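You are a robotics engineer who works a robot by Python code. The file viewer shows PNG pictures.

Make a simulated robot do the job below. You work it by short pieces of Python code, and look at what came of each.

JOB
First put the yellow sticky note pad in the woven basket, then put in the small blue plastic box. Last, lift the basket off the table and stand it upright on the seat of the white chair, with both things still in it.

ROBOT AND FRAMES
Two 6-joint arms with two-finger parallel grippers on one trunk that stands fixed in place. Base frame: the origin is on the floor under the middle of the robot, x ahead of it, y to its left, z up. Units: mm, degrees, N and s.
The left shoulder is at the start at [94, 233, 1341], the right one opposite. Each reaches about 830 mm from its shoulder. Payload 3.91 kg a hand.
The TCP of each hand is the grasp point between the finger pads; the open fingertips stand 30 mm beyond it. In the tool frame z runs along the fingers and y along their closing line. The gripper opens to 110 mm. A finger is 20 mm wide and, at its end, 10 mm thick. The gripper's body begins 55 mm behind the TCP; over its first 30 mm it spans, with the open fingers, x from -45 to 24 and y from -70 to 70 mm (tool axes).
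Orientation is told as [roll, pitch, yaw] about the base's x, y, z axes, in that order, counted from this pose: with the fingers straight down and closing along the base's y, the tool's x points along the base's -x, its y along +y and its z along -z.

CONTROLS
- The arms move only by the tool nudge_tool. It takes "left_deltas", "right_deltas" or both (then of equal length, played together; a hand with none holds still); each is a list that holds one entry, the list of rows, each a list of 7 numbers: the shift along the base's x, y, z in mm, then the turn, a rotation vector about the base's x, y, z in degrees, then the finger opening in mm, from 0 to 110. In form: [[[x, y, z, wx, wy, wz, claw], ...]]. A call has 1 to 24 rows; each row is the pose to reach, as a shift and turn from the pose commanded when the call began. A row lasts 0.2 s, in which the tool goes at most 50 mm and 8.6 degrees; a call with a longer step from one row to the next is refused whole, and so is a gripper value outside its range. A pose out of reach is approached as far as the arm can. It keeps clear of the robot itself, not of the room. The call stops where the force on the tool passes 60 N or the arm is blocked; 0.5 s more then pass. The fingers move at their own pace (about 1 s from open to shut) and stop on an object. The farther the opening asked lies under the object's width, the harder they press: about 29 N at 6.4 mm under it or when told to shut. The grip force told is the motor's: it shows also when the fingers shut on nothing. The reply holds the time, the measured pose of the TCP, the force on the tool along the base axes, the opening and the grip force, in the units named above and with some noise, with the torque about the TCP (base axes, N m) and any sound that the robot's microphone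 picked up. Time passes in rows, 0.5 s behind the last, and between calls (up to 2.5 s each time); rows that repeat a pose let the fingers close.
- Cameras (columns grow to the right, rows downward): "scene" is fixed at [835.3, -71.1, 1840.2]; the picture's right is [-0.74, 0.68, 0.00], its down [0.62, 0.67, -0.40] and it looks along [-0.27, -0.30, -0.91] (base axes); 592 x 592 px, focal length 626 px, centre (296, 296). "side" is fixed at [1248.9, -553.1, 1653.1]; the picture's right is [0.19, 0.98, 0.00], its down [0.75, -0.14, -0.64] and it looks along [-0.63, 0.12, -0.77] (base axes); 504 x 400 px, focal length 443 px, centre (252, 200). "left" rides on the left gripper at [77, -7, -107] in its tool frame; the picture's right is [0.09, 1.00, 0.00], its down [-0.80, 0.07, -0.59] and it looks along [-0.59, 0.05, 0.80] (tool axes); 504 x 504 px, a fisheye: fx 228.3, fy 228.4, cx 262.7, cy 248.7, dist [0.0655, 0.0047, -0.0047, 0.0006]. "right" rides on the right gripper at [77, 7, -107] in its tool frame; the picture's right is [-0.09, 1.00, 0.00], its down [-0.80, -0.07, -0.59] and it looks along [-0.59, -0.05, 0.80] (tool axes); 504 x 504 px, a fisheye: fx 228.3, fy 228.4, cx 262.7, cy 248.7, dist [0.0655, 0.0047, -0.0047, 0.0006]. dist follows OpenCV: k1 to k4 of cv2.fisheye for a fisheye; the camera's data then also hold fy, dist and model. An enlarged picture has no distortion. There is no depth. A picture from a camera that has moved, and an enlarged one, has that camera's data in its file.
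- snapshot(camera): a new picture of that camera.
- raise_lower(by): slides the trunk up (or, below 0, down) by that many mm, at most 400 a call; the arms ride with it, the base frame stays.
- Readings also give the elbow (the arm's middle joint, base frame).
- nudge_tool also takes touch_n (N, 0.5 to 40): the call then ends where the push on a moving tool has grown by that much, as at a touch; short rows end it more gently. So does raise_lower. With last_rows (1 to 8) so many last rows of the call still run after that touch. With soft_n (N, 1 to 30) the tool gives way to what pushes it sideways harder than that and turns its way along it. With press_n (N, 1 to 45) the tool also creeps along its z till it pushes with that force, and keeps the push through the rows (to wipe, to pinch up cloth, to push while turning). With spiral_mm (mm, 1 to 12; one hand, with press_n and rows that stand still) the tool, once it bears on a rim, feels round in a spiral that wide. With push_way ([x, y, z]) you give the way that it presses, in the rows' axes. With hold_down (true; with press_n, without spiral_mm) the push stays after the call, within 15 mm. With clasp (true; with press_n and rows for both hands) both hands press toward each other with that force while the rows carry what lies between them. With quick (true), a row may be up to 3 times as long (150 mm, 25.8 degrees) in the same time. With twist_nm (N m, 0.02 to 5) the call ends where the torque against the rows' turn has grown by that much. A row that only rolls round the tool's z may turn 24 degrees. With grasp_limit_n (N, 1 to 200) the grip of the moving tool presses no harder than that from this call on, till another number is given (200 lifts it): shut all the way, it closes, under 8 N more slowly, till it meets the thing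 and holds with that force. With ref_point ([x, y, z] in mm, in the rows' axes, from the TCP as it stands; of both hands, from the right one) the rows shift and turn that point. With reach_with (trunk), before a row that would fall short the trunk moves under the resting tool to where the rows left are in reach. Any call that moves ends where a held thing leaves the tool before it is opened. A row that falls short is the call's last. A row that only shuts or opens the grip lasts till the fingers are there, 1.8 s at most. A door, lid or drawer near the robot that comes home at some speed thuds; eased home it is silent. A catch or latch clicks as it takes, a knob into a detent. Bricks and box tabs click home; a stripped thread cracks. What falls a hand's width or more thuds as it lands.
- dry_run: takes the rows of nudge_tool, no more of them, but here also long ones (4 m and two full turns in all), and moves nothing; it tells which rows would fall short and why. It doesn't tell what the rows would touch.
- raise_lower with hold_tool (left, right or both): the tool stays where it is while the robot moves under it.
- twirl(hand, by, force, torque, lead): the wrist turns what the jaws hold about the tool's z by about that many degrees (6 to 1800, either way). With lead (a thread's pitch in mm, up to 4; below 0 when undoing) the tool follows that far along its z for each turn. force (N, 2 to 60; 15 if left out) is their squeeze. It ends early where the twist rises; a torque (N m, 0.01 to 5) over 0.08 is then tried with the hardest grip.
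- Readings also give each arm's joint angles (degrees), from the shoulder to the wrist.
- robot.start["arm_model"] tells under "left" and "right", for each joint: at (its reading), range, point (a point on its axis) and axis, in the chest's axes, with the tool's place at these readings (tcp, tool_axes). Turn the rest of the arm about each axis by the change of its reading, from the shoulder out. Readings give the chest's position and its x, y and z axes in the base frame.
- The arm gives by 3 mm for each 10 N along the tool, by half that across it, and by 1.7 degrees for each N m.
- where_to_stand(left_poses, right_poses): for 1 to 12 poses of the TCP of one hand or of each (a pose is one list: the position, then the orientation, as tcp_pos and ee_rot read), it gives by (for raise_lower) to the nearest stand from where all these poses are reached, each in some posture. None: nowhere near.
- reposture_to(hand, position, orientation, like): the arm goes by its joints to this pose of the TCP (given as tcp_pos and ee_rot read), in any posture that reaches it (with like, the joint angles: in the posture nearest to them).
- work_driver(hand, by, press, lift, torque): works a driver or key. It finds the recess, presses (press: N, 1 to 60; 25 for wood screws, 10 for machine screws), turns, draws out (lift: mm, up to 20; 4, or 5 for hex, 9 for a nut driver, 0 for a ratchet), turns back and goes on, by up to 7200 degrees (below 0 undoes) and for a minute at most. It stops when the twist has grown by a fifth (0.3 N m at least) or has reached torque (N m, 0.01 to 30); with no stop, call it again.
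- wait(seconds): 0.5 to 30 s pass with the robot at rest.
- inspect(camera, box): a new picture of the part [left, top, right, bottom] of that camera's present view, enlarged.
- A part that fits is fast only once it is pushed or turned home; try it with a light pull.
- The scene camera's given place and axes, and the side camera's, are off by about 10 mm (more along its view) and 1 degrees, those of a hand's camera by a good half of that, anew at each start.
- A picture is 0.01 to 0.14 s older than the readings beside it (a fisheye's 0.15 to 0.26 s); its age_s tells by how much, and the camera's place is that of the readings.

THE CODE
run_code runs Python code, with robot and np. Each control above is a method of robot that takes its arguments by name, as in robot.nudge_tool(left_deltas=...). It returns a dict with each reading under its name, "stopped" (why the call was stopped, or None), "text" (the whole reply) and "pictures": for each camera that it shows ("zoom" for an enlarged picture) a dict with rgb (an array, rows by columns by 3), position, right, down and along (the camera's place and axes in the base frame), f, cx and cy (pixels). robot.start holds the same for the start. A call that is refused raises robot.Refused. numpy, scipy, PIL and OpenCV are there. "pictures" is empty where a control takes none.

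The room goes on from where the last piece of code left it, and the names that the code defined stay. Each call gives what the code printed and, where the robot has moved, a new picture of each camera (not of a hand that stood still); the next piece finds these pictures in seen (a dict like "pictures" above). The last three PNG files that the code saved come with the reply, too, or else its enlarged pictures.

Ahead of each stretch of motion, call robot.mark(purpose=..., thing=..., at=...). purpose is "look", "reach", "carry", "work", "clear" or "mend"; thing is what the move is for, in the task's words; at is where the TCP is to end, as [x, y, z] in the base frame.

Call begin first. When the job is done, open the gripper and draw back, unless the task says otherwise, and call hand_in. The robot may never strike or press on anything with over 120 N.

Request:
begin()

```text
The code runs in /workdir/runs/start0.
t: 0.0
left_tcp_pos: [601.2, -20.4, 1059.9]
left_ee_rot: [-0.1, 0.1, 0.0]
left_ft_force: [-0.4, 0.0, 0.0]
left_torque: [-0.03, 0.0, 0.02]
left_grip_width: 109.9
left_gripper_force: 0.0
left_joint angles: [55.1, -17.5, 0.0, 62.8, -5.2, -115.3, 23.5]
left_elbow: [348.5, 91.9, 1147.9]
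right_tcp_pos: [387.1, -461.1, 1156.7]
right_ee_rot: [0.1, 0.0, 0.0]
right_ft_force: [0.8, 0.0, 0.9]
right_torque: [0.03, 0.01, 0.01]
right_grip_width: 109.8
right_gripper_force: 0.0
right_joint angles: [10.1, 81.9, 0.0, 116.6, 87.3, -102.2, 29.5]
right_elbow: [125.5, -577.6, 1291.7]
trunk travel left (down, up): [-829.0, 111.0]
chest position: [6.1, -3.7, 1333.8]
chest axes: [[1.0, -0.0002, -0.0039], [0.0002, 1.0, 0.0027], [0.0039, -0.0027, 1.0]]
at 0 s; pictures: scene, right, left, side
```

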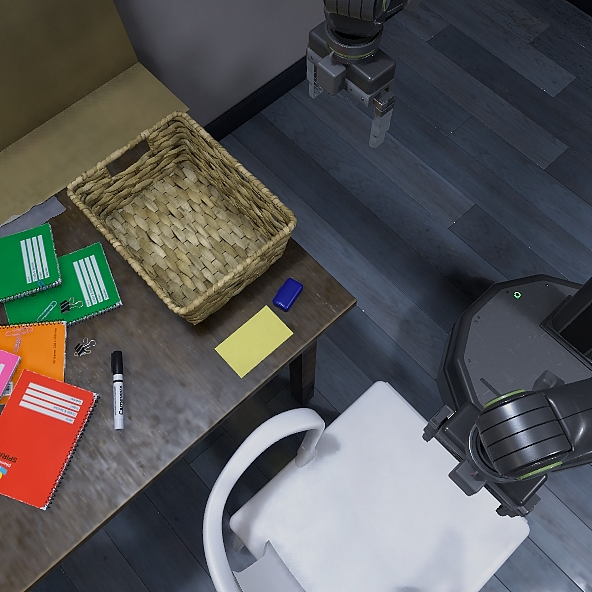

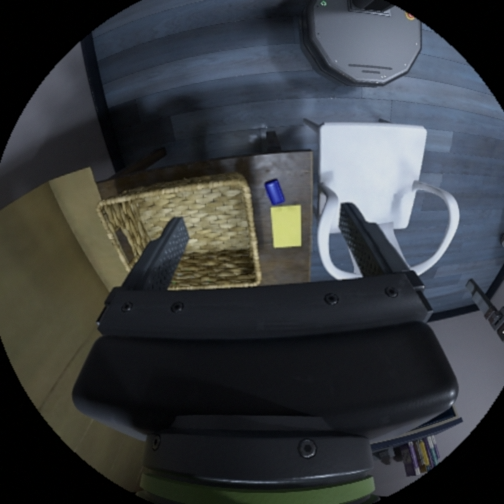

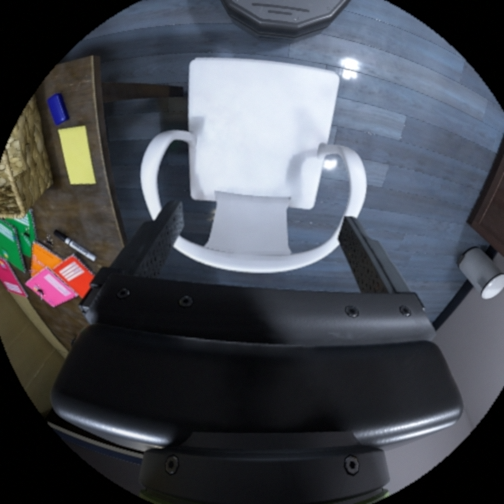

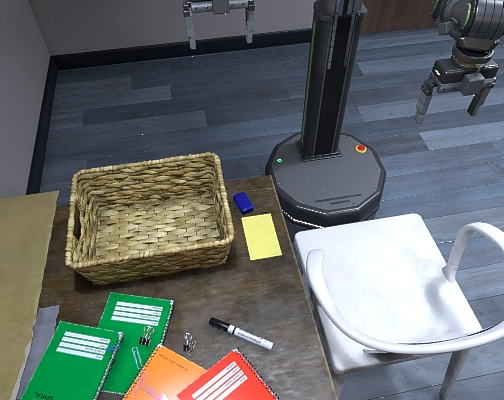

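```python
import numpy as np, cv2
from PIL import Image
print(robot.start.keys())
for k,p in robot.start['pictures'].items():
    print(k, {a:(b if a!='rgb' else b.shape) for a,b in p.items()})
print(robot.start['arm_model'])
P0=robot.start['pictures']
z1=robot.inspect(camera='scene',box=[190,250,340,400])
z2=robot.inspect(camera='side',box=[200,170,300,270])
z3=robot.inspect(camera='right',box=[230,160,330,260])
print(z1['text']); print({a:(b if a!='rgb' else b.shape) for a,b in z3['pictures']['zoom'].items()})
```

```text
dict_keys(['stopped', 'text', 't', 'left_tcp_pos', 'left_ee_rot', 'left_ft_force', 'left_torque', 'left_grip_width', 'left_gripper_force', 'left_joint angles', 'left_elbow', 'right_tcp_pos', 'right_ee_rot', 'right_ft_force', 'right_torque', 'right_grip_width', 'right_gripper_force', 'right_joint angles', 'right_elbow', 'trunk travel left (down, up)', 'chest position', 'chest axes', 'pictures', 'arm_model'])
scene {'position': array([ 835.3,  -71.1, 1840.2]), 'right': array([-0.7375,  0.6754,  0.    ]), 'down': array([ 0.6179,  0.6747, -0.4038]), 'along': array([-0.2727, -0.2978, -0.9149]), 'f': 626.4, 'cx': 296.0, 'cy': 296.0, 'age_s': 0.14, 'rgb': (592, 592, 3)}
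right {'position': array([ 311.2, -454.3, 1264.6]), 'right': array([0.0885, 0.9961, 0.0017]), 'down': array([ 0.8017, -0.0723,  0.5933]), 'along': array([ 0.5912, -0.0511, -0.805 ]), 'f': 228.3, 'cx': 262.7, 'cy': 248.7, 'fy': 228.4, 'dist': array([ 0.0655,  0.0047, -0.0047,  0.0006]), 'model': 'fisheye', 'age_s': 0.226, 'rgb': (504, 504, 3)}
left {'position': array([ 524.3,  -26.5, 1167.5]), 'right': array([-0.0884,  0.9961,  0.0025]), 'down': array([0.8022, 0.0697, 0.593 ]), 'along': array([ 0.5905,  0.0545, -0.8052]), 'f': 228.3, 'cx': 262.7, 'cy': 248.7, 'fy': 228.4, 'dist': array([ 0.0655,  0.0047, -0.0047,  0.0006]), 'model': 'fisheye', 'age_s': 0.178, 'rgb': (504, 504, 3)}
side {'position': array([1248.9, -553.1, 1653.1]), 'right': array([0.1879, 0.9822, 0.    ]), 'down': array([ 0.7516, -0.1438, -0.6438]), 'along': array([-0.6323,  0.121 , -0.7652]), 'f': 443.2, 'cx': 252.0, 'cy': 200.0, 'age_s': 0.114, 'rgb': (400, 504, 3)}
{'left': {'at': [55.05, -17.47, 0.0, 62.76, -5.18, -115.32, 23.49], 'range': [[-66.0, 170.0], [-23.0, 147.0], [0.0, 0.0], [2.0, 144.0], [-164.0, 164.0], [-115.0, 115.0], [-172.0, 172.0]], 'point': [[74.8, 168.5, 0.0], [89.0, 236.7, 7.1], [162.4, 195.6, -55.8], [345.0, 95.6, -186.4], [428.9, 57.3, -164.0], [591.9, -13.2, -78.3], [592.3, -13.5, -133.3]], 'axis': [[0.0009, -0.9696, -0.2448], [0.5698, -0.2007, 0.7969], [0.0, 0.0, 0.0], [-0.4322, -0.898, 0.0829], [-0.8265, 0.3577, -0.4347], [-0.3979, -0.9174, 0.0015], [-0.0065, 0.0045, 1.0]], 'slides': [False, False, False, False, False, False, False], 'tcp': [593.2, -14.1, -268.3], 'tool_axes': [[-1.0, -0.0007, -0.0065], [-0.0007, 1.0, -0.0045], [0.0065, -0.0045, -1.0]]}, 'right': {'at': [10.08, 81.92, 0.0, 116.61, 87.26, -102.17, 29.51], 'range': [[-66.0, 170.0], [-23.0, 147.0], [0.0, 0.0], [2.0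, 144.0], [-164.0, 164.0], [-115.0, 115.0], [-172.0, 172.0]], 'point': [[74.8, -161.5, 0.9], [77.9, -231.4, 1.4], [84.9, -335.2, -12.5], [121.1, -576.6, -41.4], [209.9, -549.2, -22.3], [377.5, -454.1, 19.9], [377.8, -454.4, -35.1]], 'axis': [[-0.001, -0.9682, 0.25], [-0.9839, -0.0437, -0.1732], [0.0, 0.0, 0.0], [-0.1655, -0.1415, 0.976], [0.8496, 0.4821, 0.214], [0.4923, -0.8704, 0.0063], [0.0059, -0.0039, -1.0]], 'slides': [False, False, False, False, False, False, False], 'tcp': [378.6, -454.9, -170.1], 'tool_axes': [[-1.0, 0.0003, -0.0059], [0.0003, 1.0, -0.0039], [0.0059, -0.0039, -1.0]]}}
3.95 times; it has an f, cx and cy of its own
{'position': array([ 311.2, -454.3, 1264.6]), 'right': array([0.0885, 0.9961, 0.0017]), 'down': array([ 0.8017, -0.0723,  0.5933]), 'along': array([ 0.5912, -0.0511, -0.805 ]), 'f': 1082.7, 'cx': 162.7, 'cy': 449.2, 'age_s': 0.226, 'rgb': (504, 504, 3)}
at 0 s; pictures: 002_zoom.png, 003_zoom.png, 004_zoom.png
```

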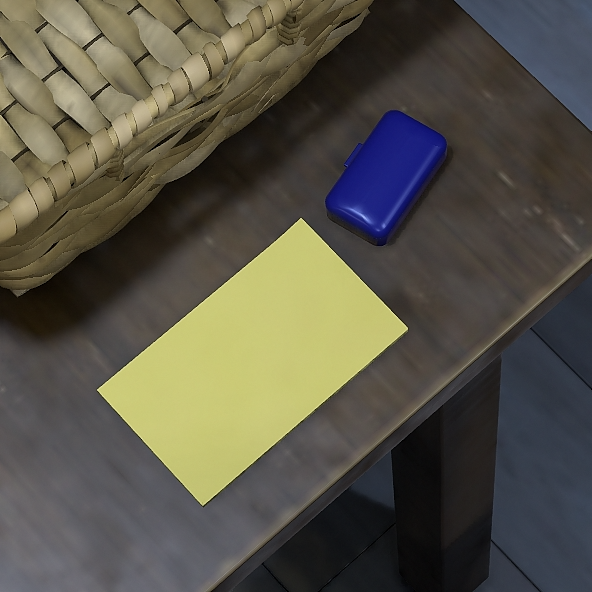

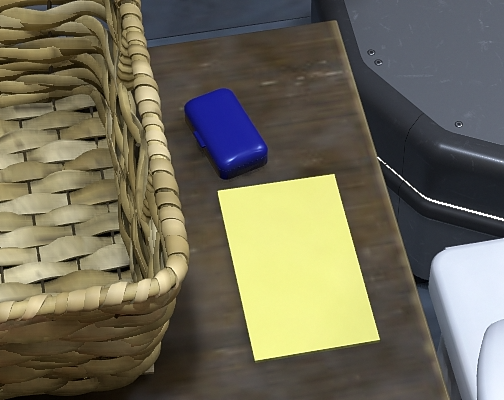

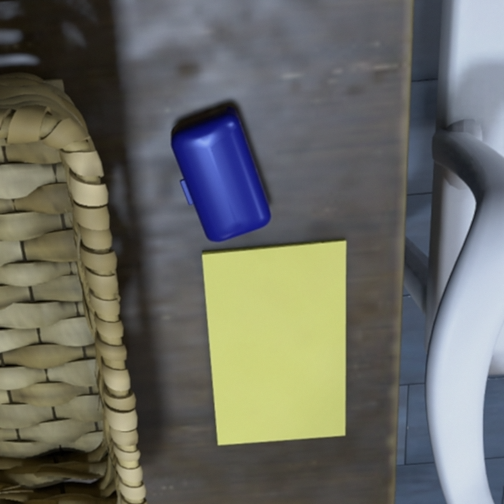

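```python
Z1=z1['pictures']['zoom'];Z2=z2['pictures']['zoom'];Z3=z3['pictures']['zoom']
def ray(p,uv):
    u,v=uv
    x=(u-p['cx'])/p['f']; y=(v-p['cy'])/p.get('fy',p['f'])
    if p.get('model')=='fisheye':
        rd=np.hypot(x,y); k=p['dist']; th=rd
        for i in range(30):
            th=th-(th*(1+k[0]*th**2+k[1]*th**4+k[2]*th**6+k[3]*th**8)-rd)/(1+3*k[0]*th**2+5*k[1]*th**4+7*k[2]*th**6+9*k[3]*th**8)
        d=np.array([np.sin(th)*x/rd,np.sin(th)*y/rd,np.cos(th)])
    else: d=np.array([x,y,1.])
    d=d[0]*np.array(p['right'])+d[1]*np.array(p['down'])+d[2]*np.array(p['along'])
    return np.array(p['position'],float), d/np.linalg.norm(d)
def proj(p,X):
    d=np.array(X,float)-p['position']
    c=np.array([d@p['right'],d@p['down'],d@p['along']])
    if p.get('model')=='fisheye':
        r=np.hypot(c[0],c[1]); th=np.arctan2(r,c[2]);k=p['dist']
        rd=th*(1+k[0]*th**2+k[1]*th**4+k[2]*th**6+k[3]*th**8)
        return np.array([p['cx']+p['f']*rd*c[0]/r,p['cy']+p['fy']*rd*c[1]/r])
    return np.array([p['cx']+p['f']*c[0]/c[2],p['cy']+p['f']*c[1]/c[2]])
def tri(*obs):
    A=np.zeros((3,3));b=np.zeros(3);R=[]
    for p,uv in obs:
        o,d=ray(p,uv);M=np.eye(3)-np.outer(d,d);A+=M;b+=M@o;R.append((o,M))
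    X=np.linalg.solve(A,b)
    return X.round(1),[round(float(np.linalg.norm(M@(X-o))),1) for o,M in R]
def onz(p,uv,z):
    o,d=ray(p,uv);return (o+d*(z-o[2])/d[2]).round(1)
pad1=[(301,218),(408,328),(204,504),(97,390)]
pad2=[(218,191),(334,174),(380,339),(255,360)]
pad3=[(203,253),(346,240),(345,435),(218,444)]
for a,b,c in zip(pad1,pad2,pad3):
    print(tri((Z1,a),(Z2,b),(Z3,c)),tri((Z1,a),(Z2,b)),tri((Z1,a),(Z3,c)),tri((Z2,b),(Z3,c)))
Z4=robot.inspect(camera='left',box=[20,80,130,200])['pictures']['zoom']
Z5=robot.inspect(camera='scene',box=[55,95,310,350])['pictures']['zoom']
Z6=robot.inspect(camera='side',box=[50,135,260,300])['pictures']['zoom']
```

```text
(array([ 563. , -450.8,  754.7]), [3.5, 3.2, 4.1]) (array([ 565.7, -448. ,  760. ]), [2.0, 2.0]) (array([ 564.8, -452.9,  747.2]), [2.2, 2.2]) (array([ 561.4, -451.9,  757. ]), [3.0, 3.0])
(array([ 562.9, -375.7,  753.3]), [3.6, 4.1, 5.4]) (array([ 565.8, -372.5,  759.7]), [1.9, 1.9]) (array([ 564.7, -377.6,  745. ]), [2.8, 2.8]) (array([ 561.5, -377.2,  755.8]), [4.3, 4.3])
(array([ 688.9, -375.1,  750.7]), [2.7, 3.8, 4.8]) (array([ 691. , -372.4,  756.9]), [1.1, 1.1]) (array([ 691.1, -377.1,  744.6]), [2.3, 2.3]) (array([ 687.4, -376.2,  752.2]), [4.0, 4.0])
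(array([ 689.2, -450.6,  750.2]), [3.3, 3.1, 3.7]) (array([ 691.6, -448. ,  756.1]), [1.8, 1.8]) (array([ 691.8, -452.6,  743.9]), [1.8, 1.8]) (array([ 687.3, -451.5,  751.9]), [2.8, 2.8])
at 0 s; pictures: 005_zoom.png, 006_zoom.png, 007_zoom.png
```

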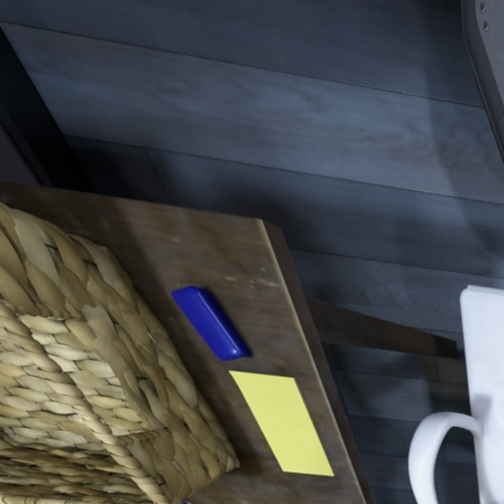

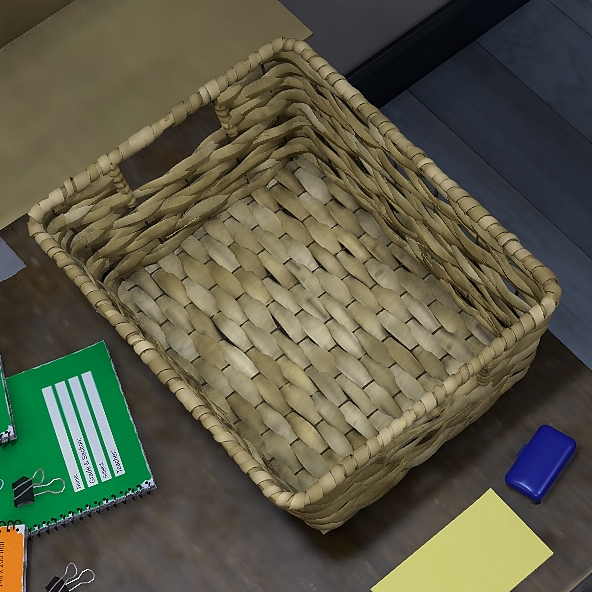

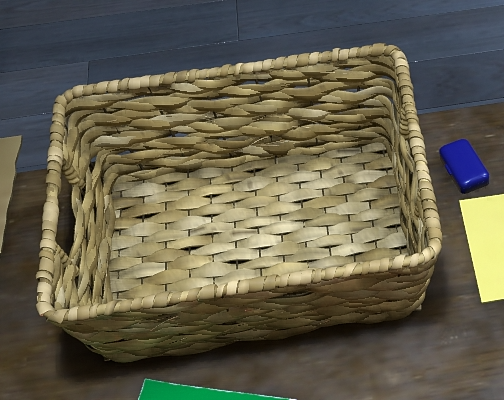

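```python
pad4=[(229.5,371),(294,378),(333,476),(283,471)]
for a,b,c,d in zip(pad1,pad2,pad3,pad4):
    print(tri((Z1,a),(Z2,b),(Z3,c),(Z4,d)),tri((Z3,c),(Z4,d)))
def show(p,name,box=None,s=2):
    im=Image.fromarray(p['rgb'].astype(np.uint8))
    if box: im=im.crop(box)
    im=im.resize((int(im.width*s),int(im.height*s)),Image.LANCZOS); im.save(name)
Z7=robot.inspect(camera='side',box=[222,188,306,272])['pictures']['zoom']
Z8=robot.inspect(camera='right',box=[252,172,312,232])['pictures']['zoom']
Z9=robot.inspect(camera='scene',box=[210,275,310,380])['pictures']['zoom']
show(Z7,'a.png');show(Z8,'b.png');show(Z9,'c.png')
```

```text
(array([ 562.2, -450.5,  752.6]), [3.3, 3.6, 4.4, 2.2]) (array([ 563. , -454.1,  748.4]), [2.2, 2.2])
(array([ 562.2, -375.1,  751.1]), [3.0, 4.6, 5.8, 2.3]) (array([ 563.9, -379.2,  744.8]), [2.4, 2.4])
(array([ 688.2, -375.5,  750.9]), [3.5, 3.8, 4.4, 2.1]) (array([ 688.3, -379.4,  748.5]), [1.0, 1.0])
(array([ 688.2, -450.9,  749.7]), [4.1, 3.0, 3.4, 2.5]) (array([ 687.7, -453.8,  748.4]), [1.5, 1.5])
at 0 s; pictures: a.png, b.png, c.png
```

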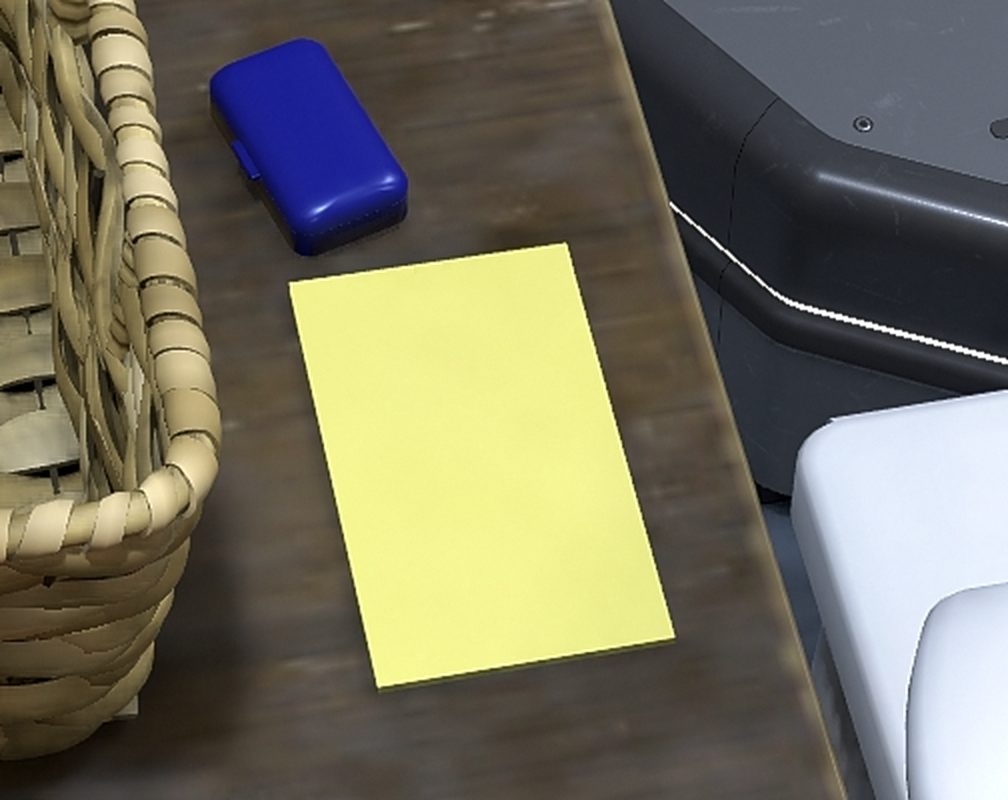

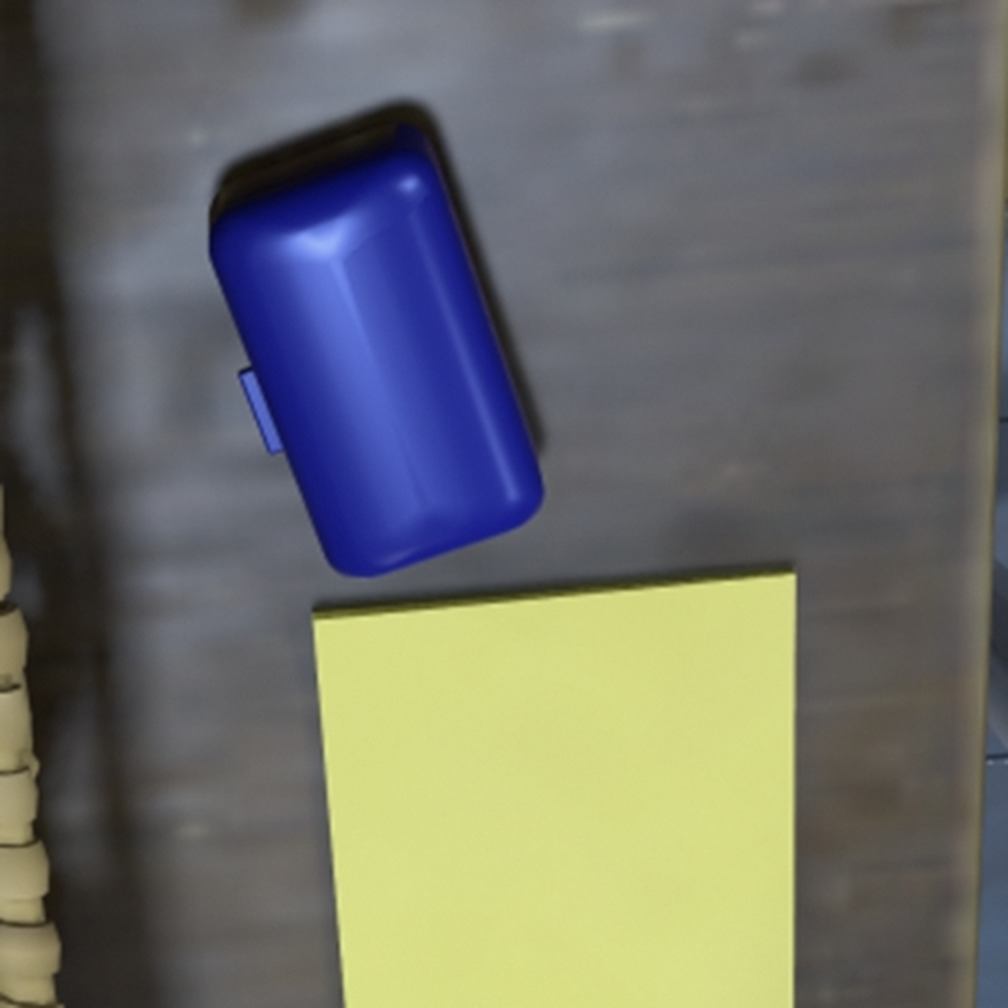

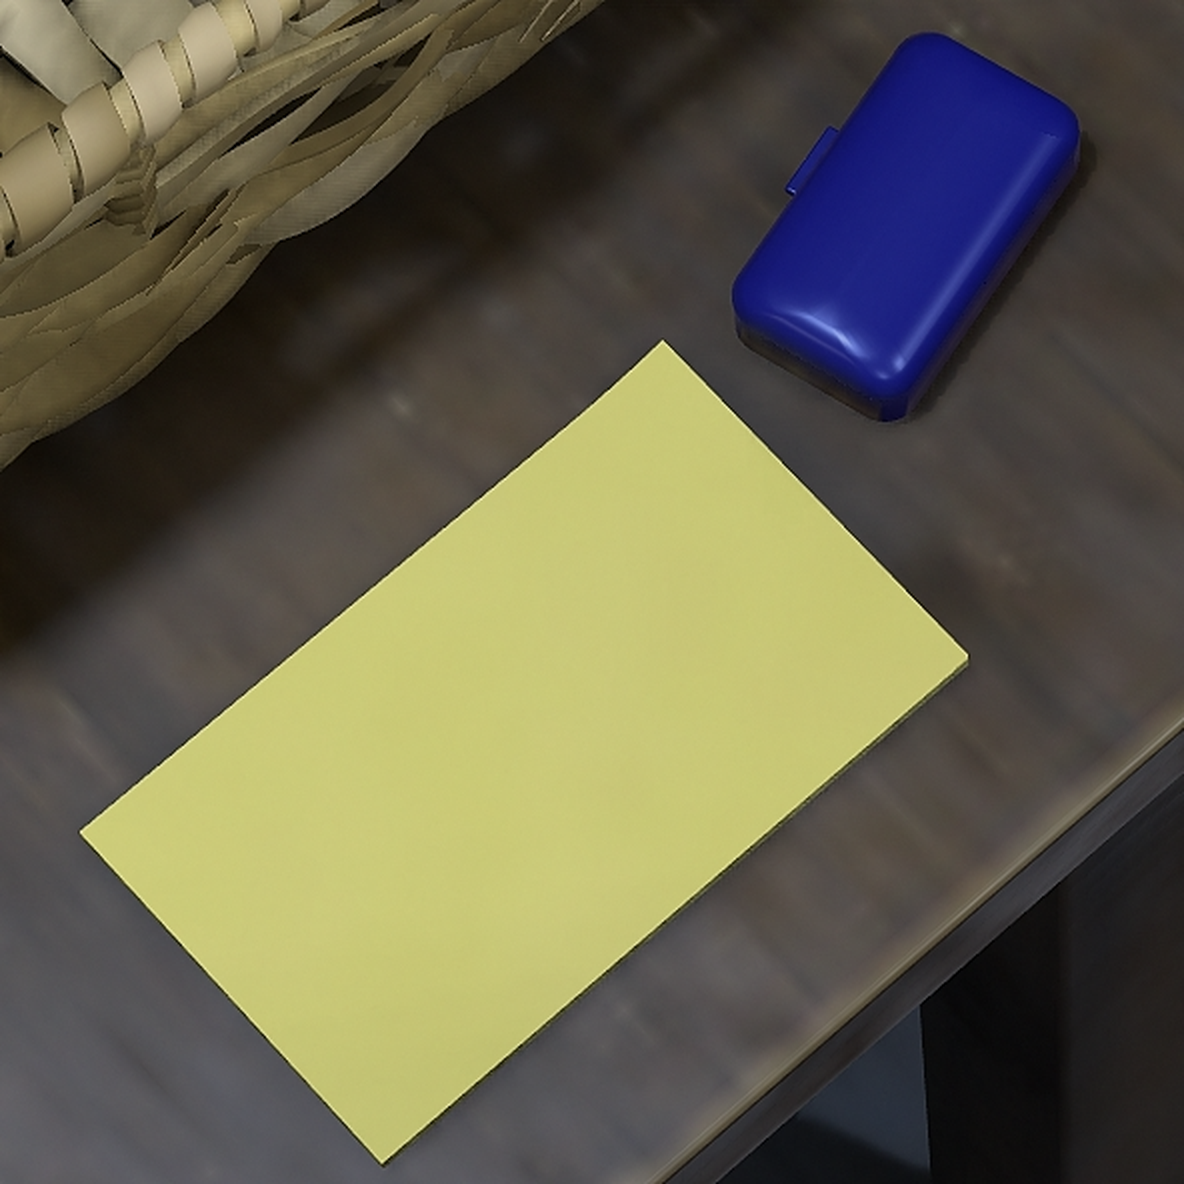

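```python
Za=robot.inspect(camera='scene',box=[295,30,415,150])['pictures']['zoom']
Zb=robot.inspect(camera='side',box=[400,45,504,135])['pictures']['zoom']
Zc=robot.inspect(camera='right',box=[80,130,290,340])['pictures']['zoom']
show(Za,'a.png',s=1.5);show(Zb,'b.png');show(Zc,'c.png')
```

```text
at 0 s; pictures: a.png, b.png, c.png
```

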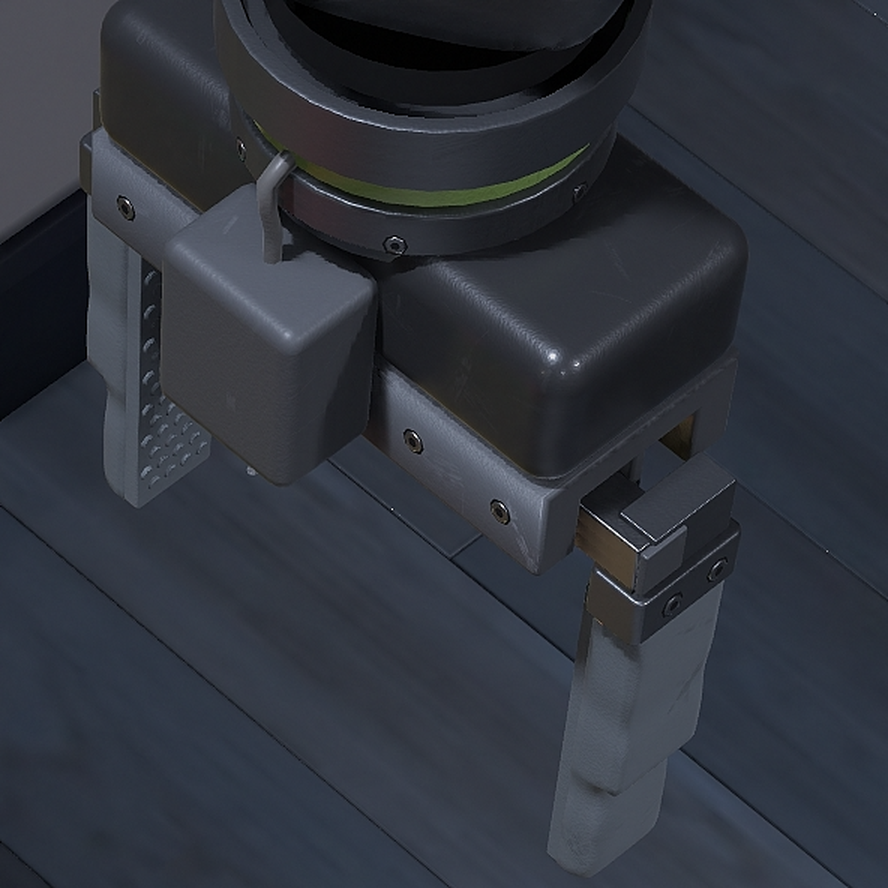

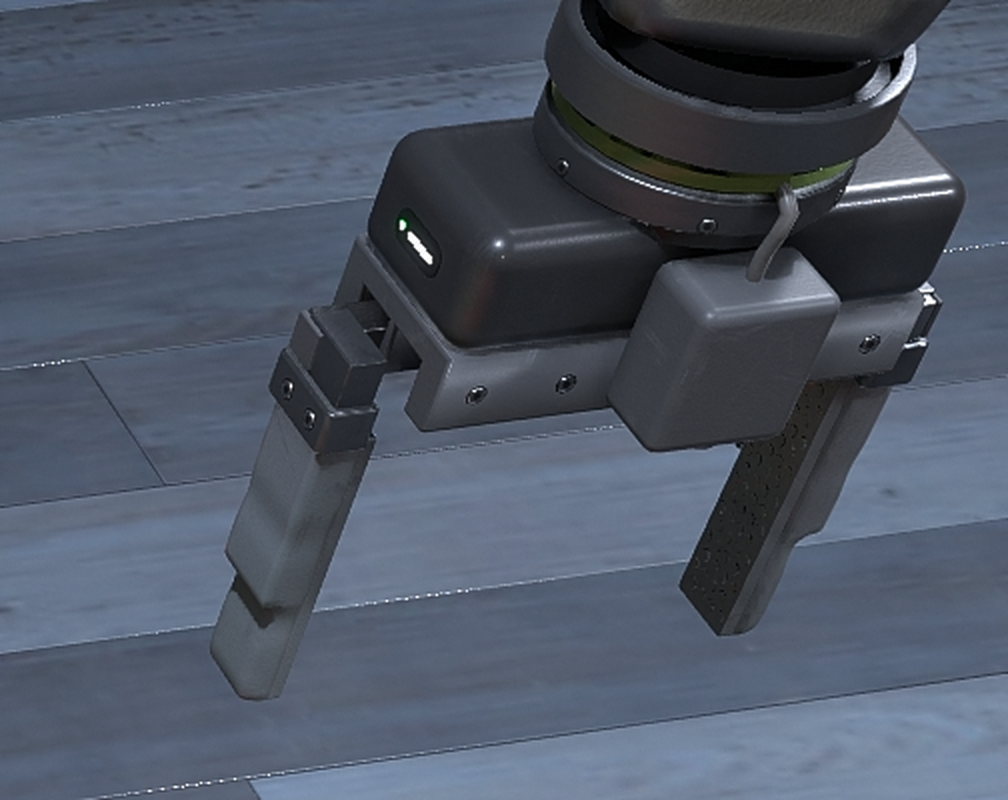

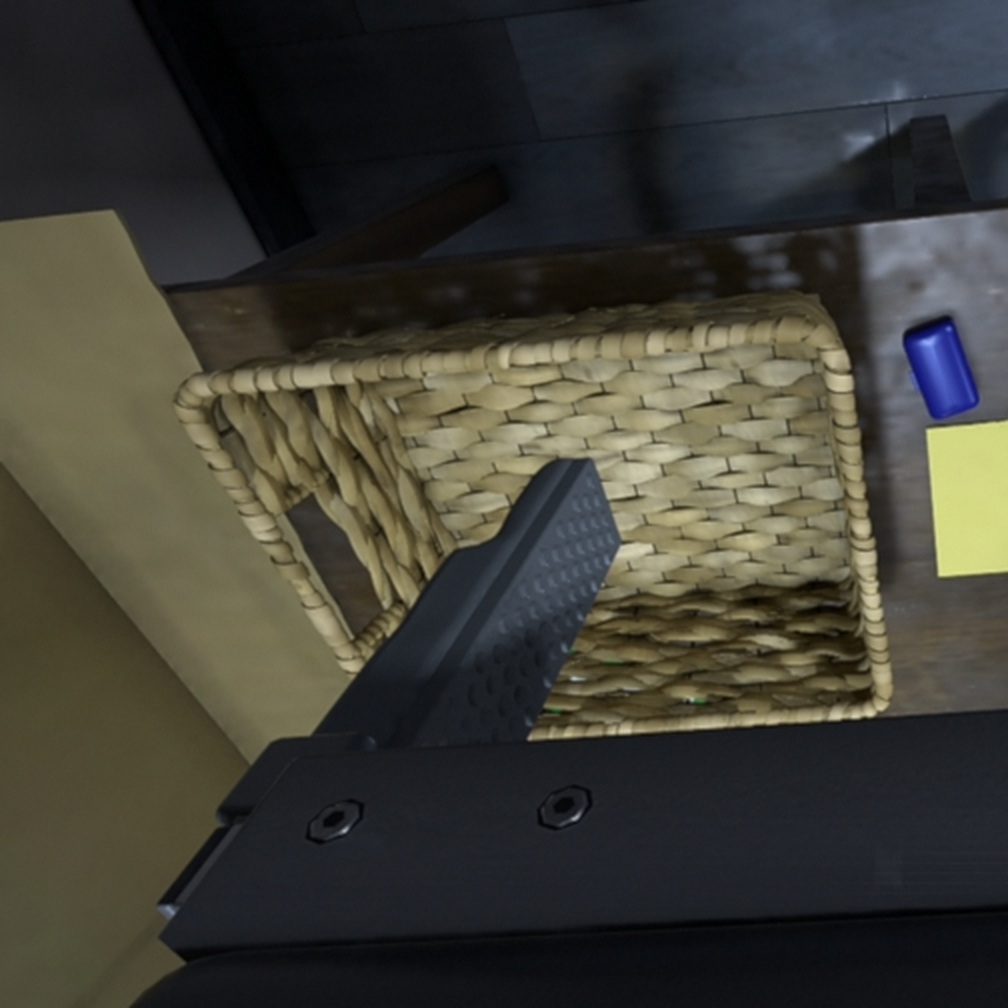

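```python
Zd=robot.inspect(camera='scene',box=[195,252,535,592])['pictures']['zoom']
Ze=robot.inspect(camera='side',box=[274,200,504,400])['pictures']['zoom']
Zf=robot.inspect(camera='left',box=[130,40,380,290])['pictures']['zoom']
Zg=robot.inspect(camera='right',box=[295,110,475,290])['pictures']['zoom']
show(Zd,'a.png',s=2);show(Ze,'b.png');show(Zf,'c.png')
```

```text
at 0 s; pictures: a.png, b.png, c.png
```

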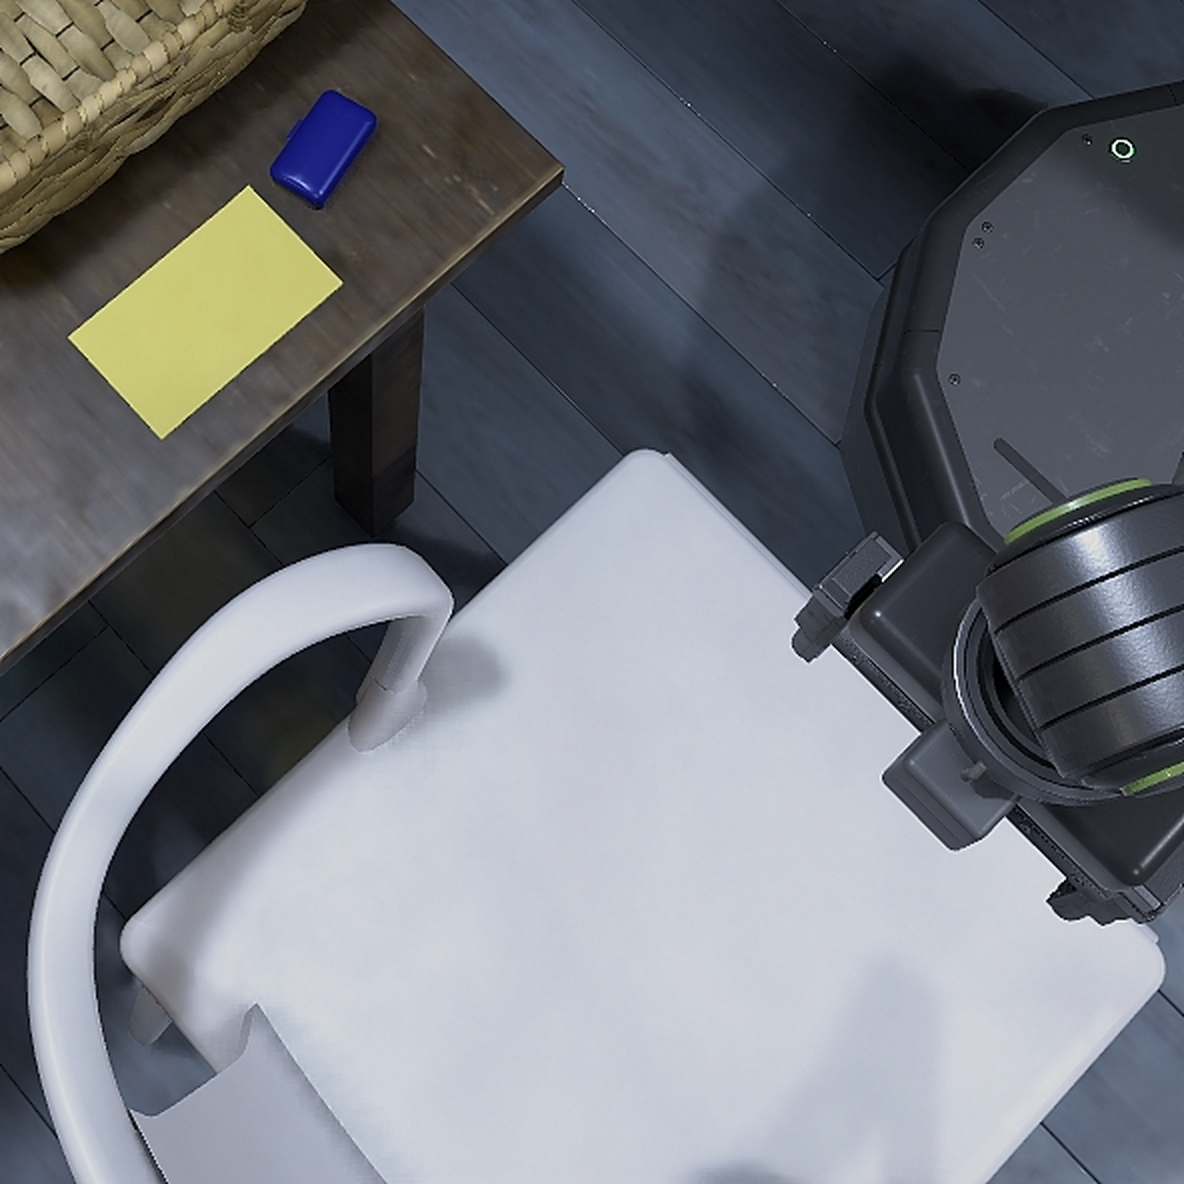

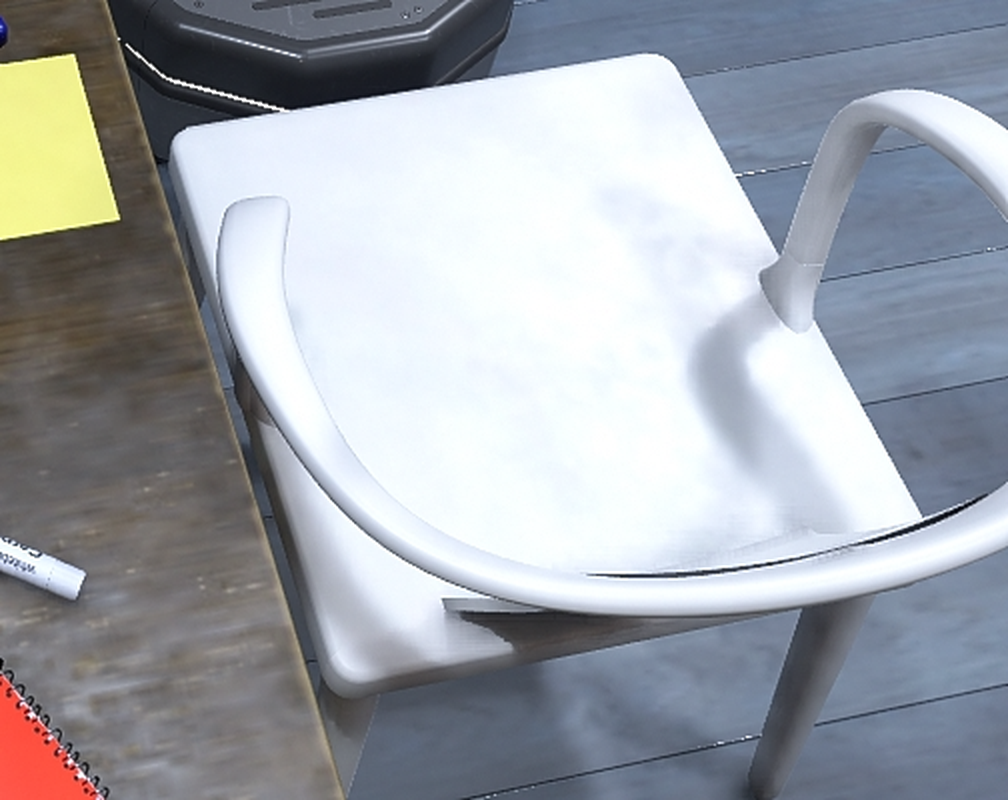

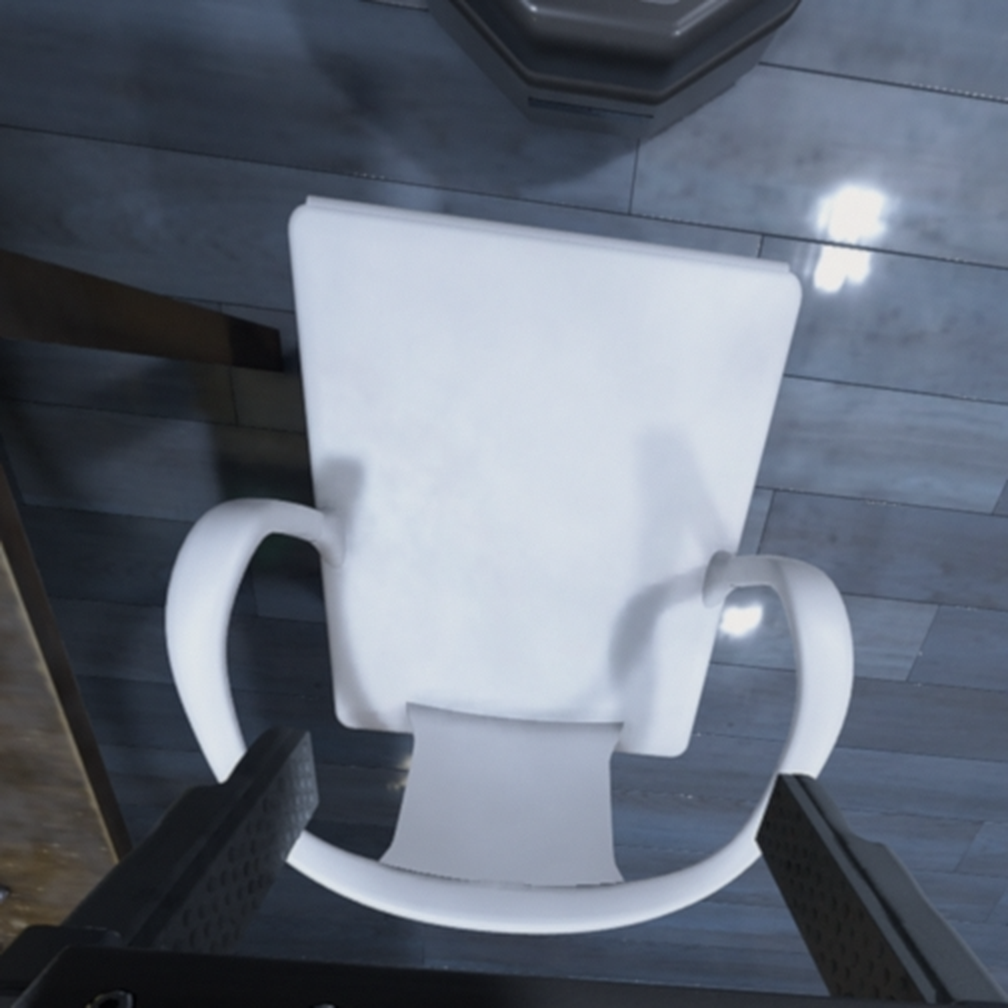

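```python
h=lambda u,v,s=2:(u/s,v/s)
print('seat front right(-y)',tri((Zd,h(645,458)),(Ze,h(182,138)),(Zf,h(299,215))))
print('seat front left',tri((Zd,h(1156,968)),(Ze,h(660,62)),(Zf,h(793,283))))
print('seat back -y',tri((Zd,h(130,937)),(Ze,h(340,678)),(Zf,h(344,720))))
print('back plate foot -y',tri((Zd,h(257,1003)),(Ze,h(443,598)),(Zf,h(407,702))))
print('post +y foot rear',tri((Ze,h(802,332)),(Zf,h(709,605))))
print('post +y foot front',tri((Ze,h(761,274)),(Zf,h(717,552))))
print('post -y foot rear',tri((Zd,h(362,751)),(Zf,h(337,567))))
print('table corner',tri((Zd,h(563,168)),(Z2,(336,21)),(Z4,(262,219))))
# basket rim corners (centre of rim tube)
print('rim near +y',tri((Z5,(551,291)),(Z6,(396,52)),(Zc,h(828,337))))
print('rim near -y',tri((Z5,(288,45)),(Z6,(63,98)),(Zc,h(192,393))))
print('rim far +y',tri((Z5,(293,502)),(Z6,(431,256)),(Zc,h(880,705))))
print('rim far -y',tri((Z5,(35,222)),(Z6,(47,313))))
print('bottom far +y',tri((Z5,(324,533)),(Z6,(422,309)),(Z4,(240,466))))
print('box tab',tri((Z9,h(828,127)),(Z8,h(240,372)),(Z7,h(233,143))),tri((Z9,h(786,190)),(Z8,h(270,454)),(Z7,h(249,177))))
show(Zg,'a.png')
Zh=robot.inspect(camera='left',box=[0,70,130,230])['pictures']['zoom']
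show(Zh,'b.png')
Zi=robot.inspect(camera='scene',box=[170,200,310,340])['pictures']['zoom']
show(Zi,'c.png')
```

```text
seat front right(-y) (array([ 418. , -236. ,  428.9]), [2.6, 1.7, 1.0])
seat front left (array([421.5, 190.2, 435.1]), [6.6, 1.5, 7.6])
seat back -y (array([ 868.7, -242. ,  414.1]), [4.0, 1.9, 4.7])
back plate foot -y (array([ 834. , -158.8,  427.9]), [3.2, 2.4, 5.6])
post +y foot rear (array([689.2, 179.8, 437.1]), [6.0, 6.0])
post +y foot front (array([635.5, 173.6, 437.7]), [4.6, 4.6])
post -y foot rear (array([ 686.3, -226.3,  434.4]), [5.4, 5.4])
table corner (array([ 428.7, -340.8,  750.4]), [2.9, 3.5, 2.4])
rim near +y (array([ 451.8, -496.5,  878.3]), [2.5, 2.6, 2.3])
rim near -y (array([ 452.3, -825.9,  871.5]), [2.4, 6.9, 4.6])
rim far +y (array([ 705. , -498.1,  867.7]), [1.6, 1.3, 1.1])
rim far -y (array([ 705.9, -826.5,  869.9]), [4.7, 4.7])
bottom far +y (array([ 685.7, -509.5,  752. ]), [3.8, 1.6, 3.0])
box tab (array([ 519. , -458.8,  763.3]), [3.8, 4.6, 3.2]) (array([ 531.8, -455.6,  763.1]), [4.3, 4.3, 3.0])
at 0 s; pictures: a.png, b.png, c.png
```

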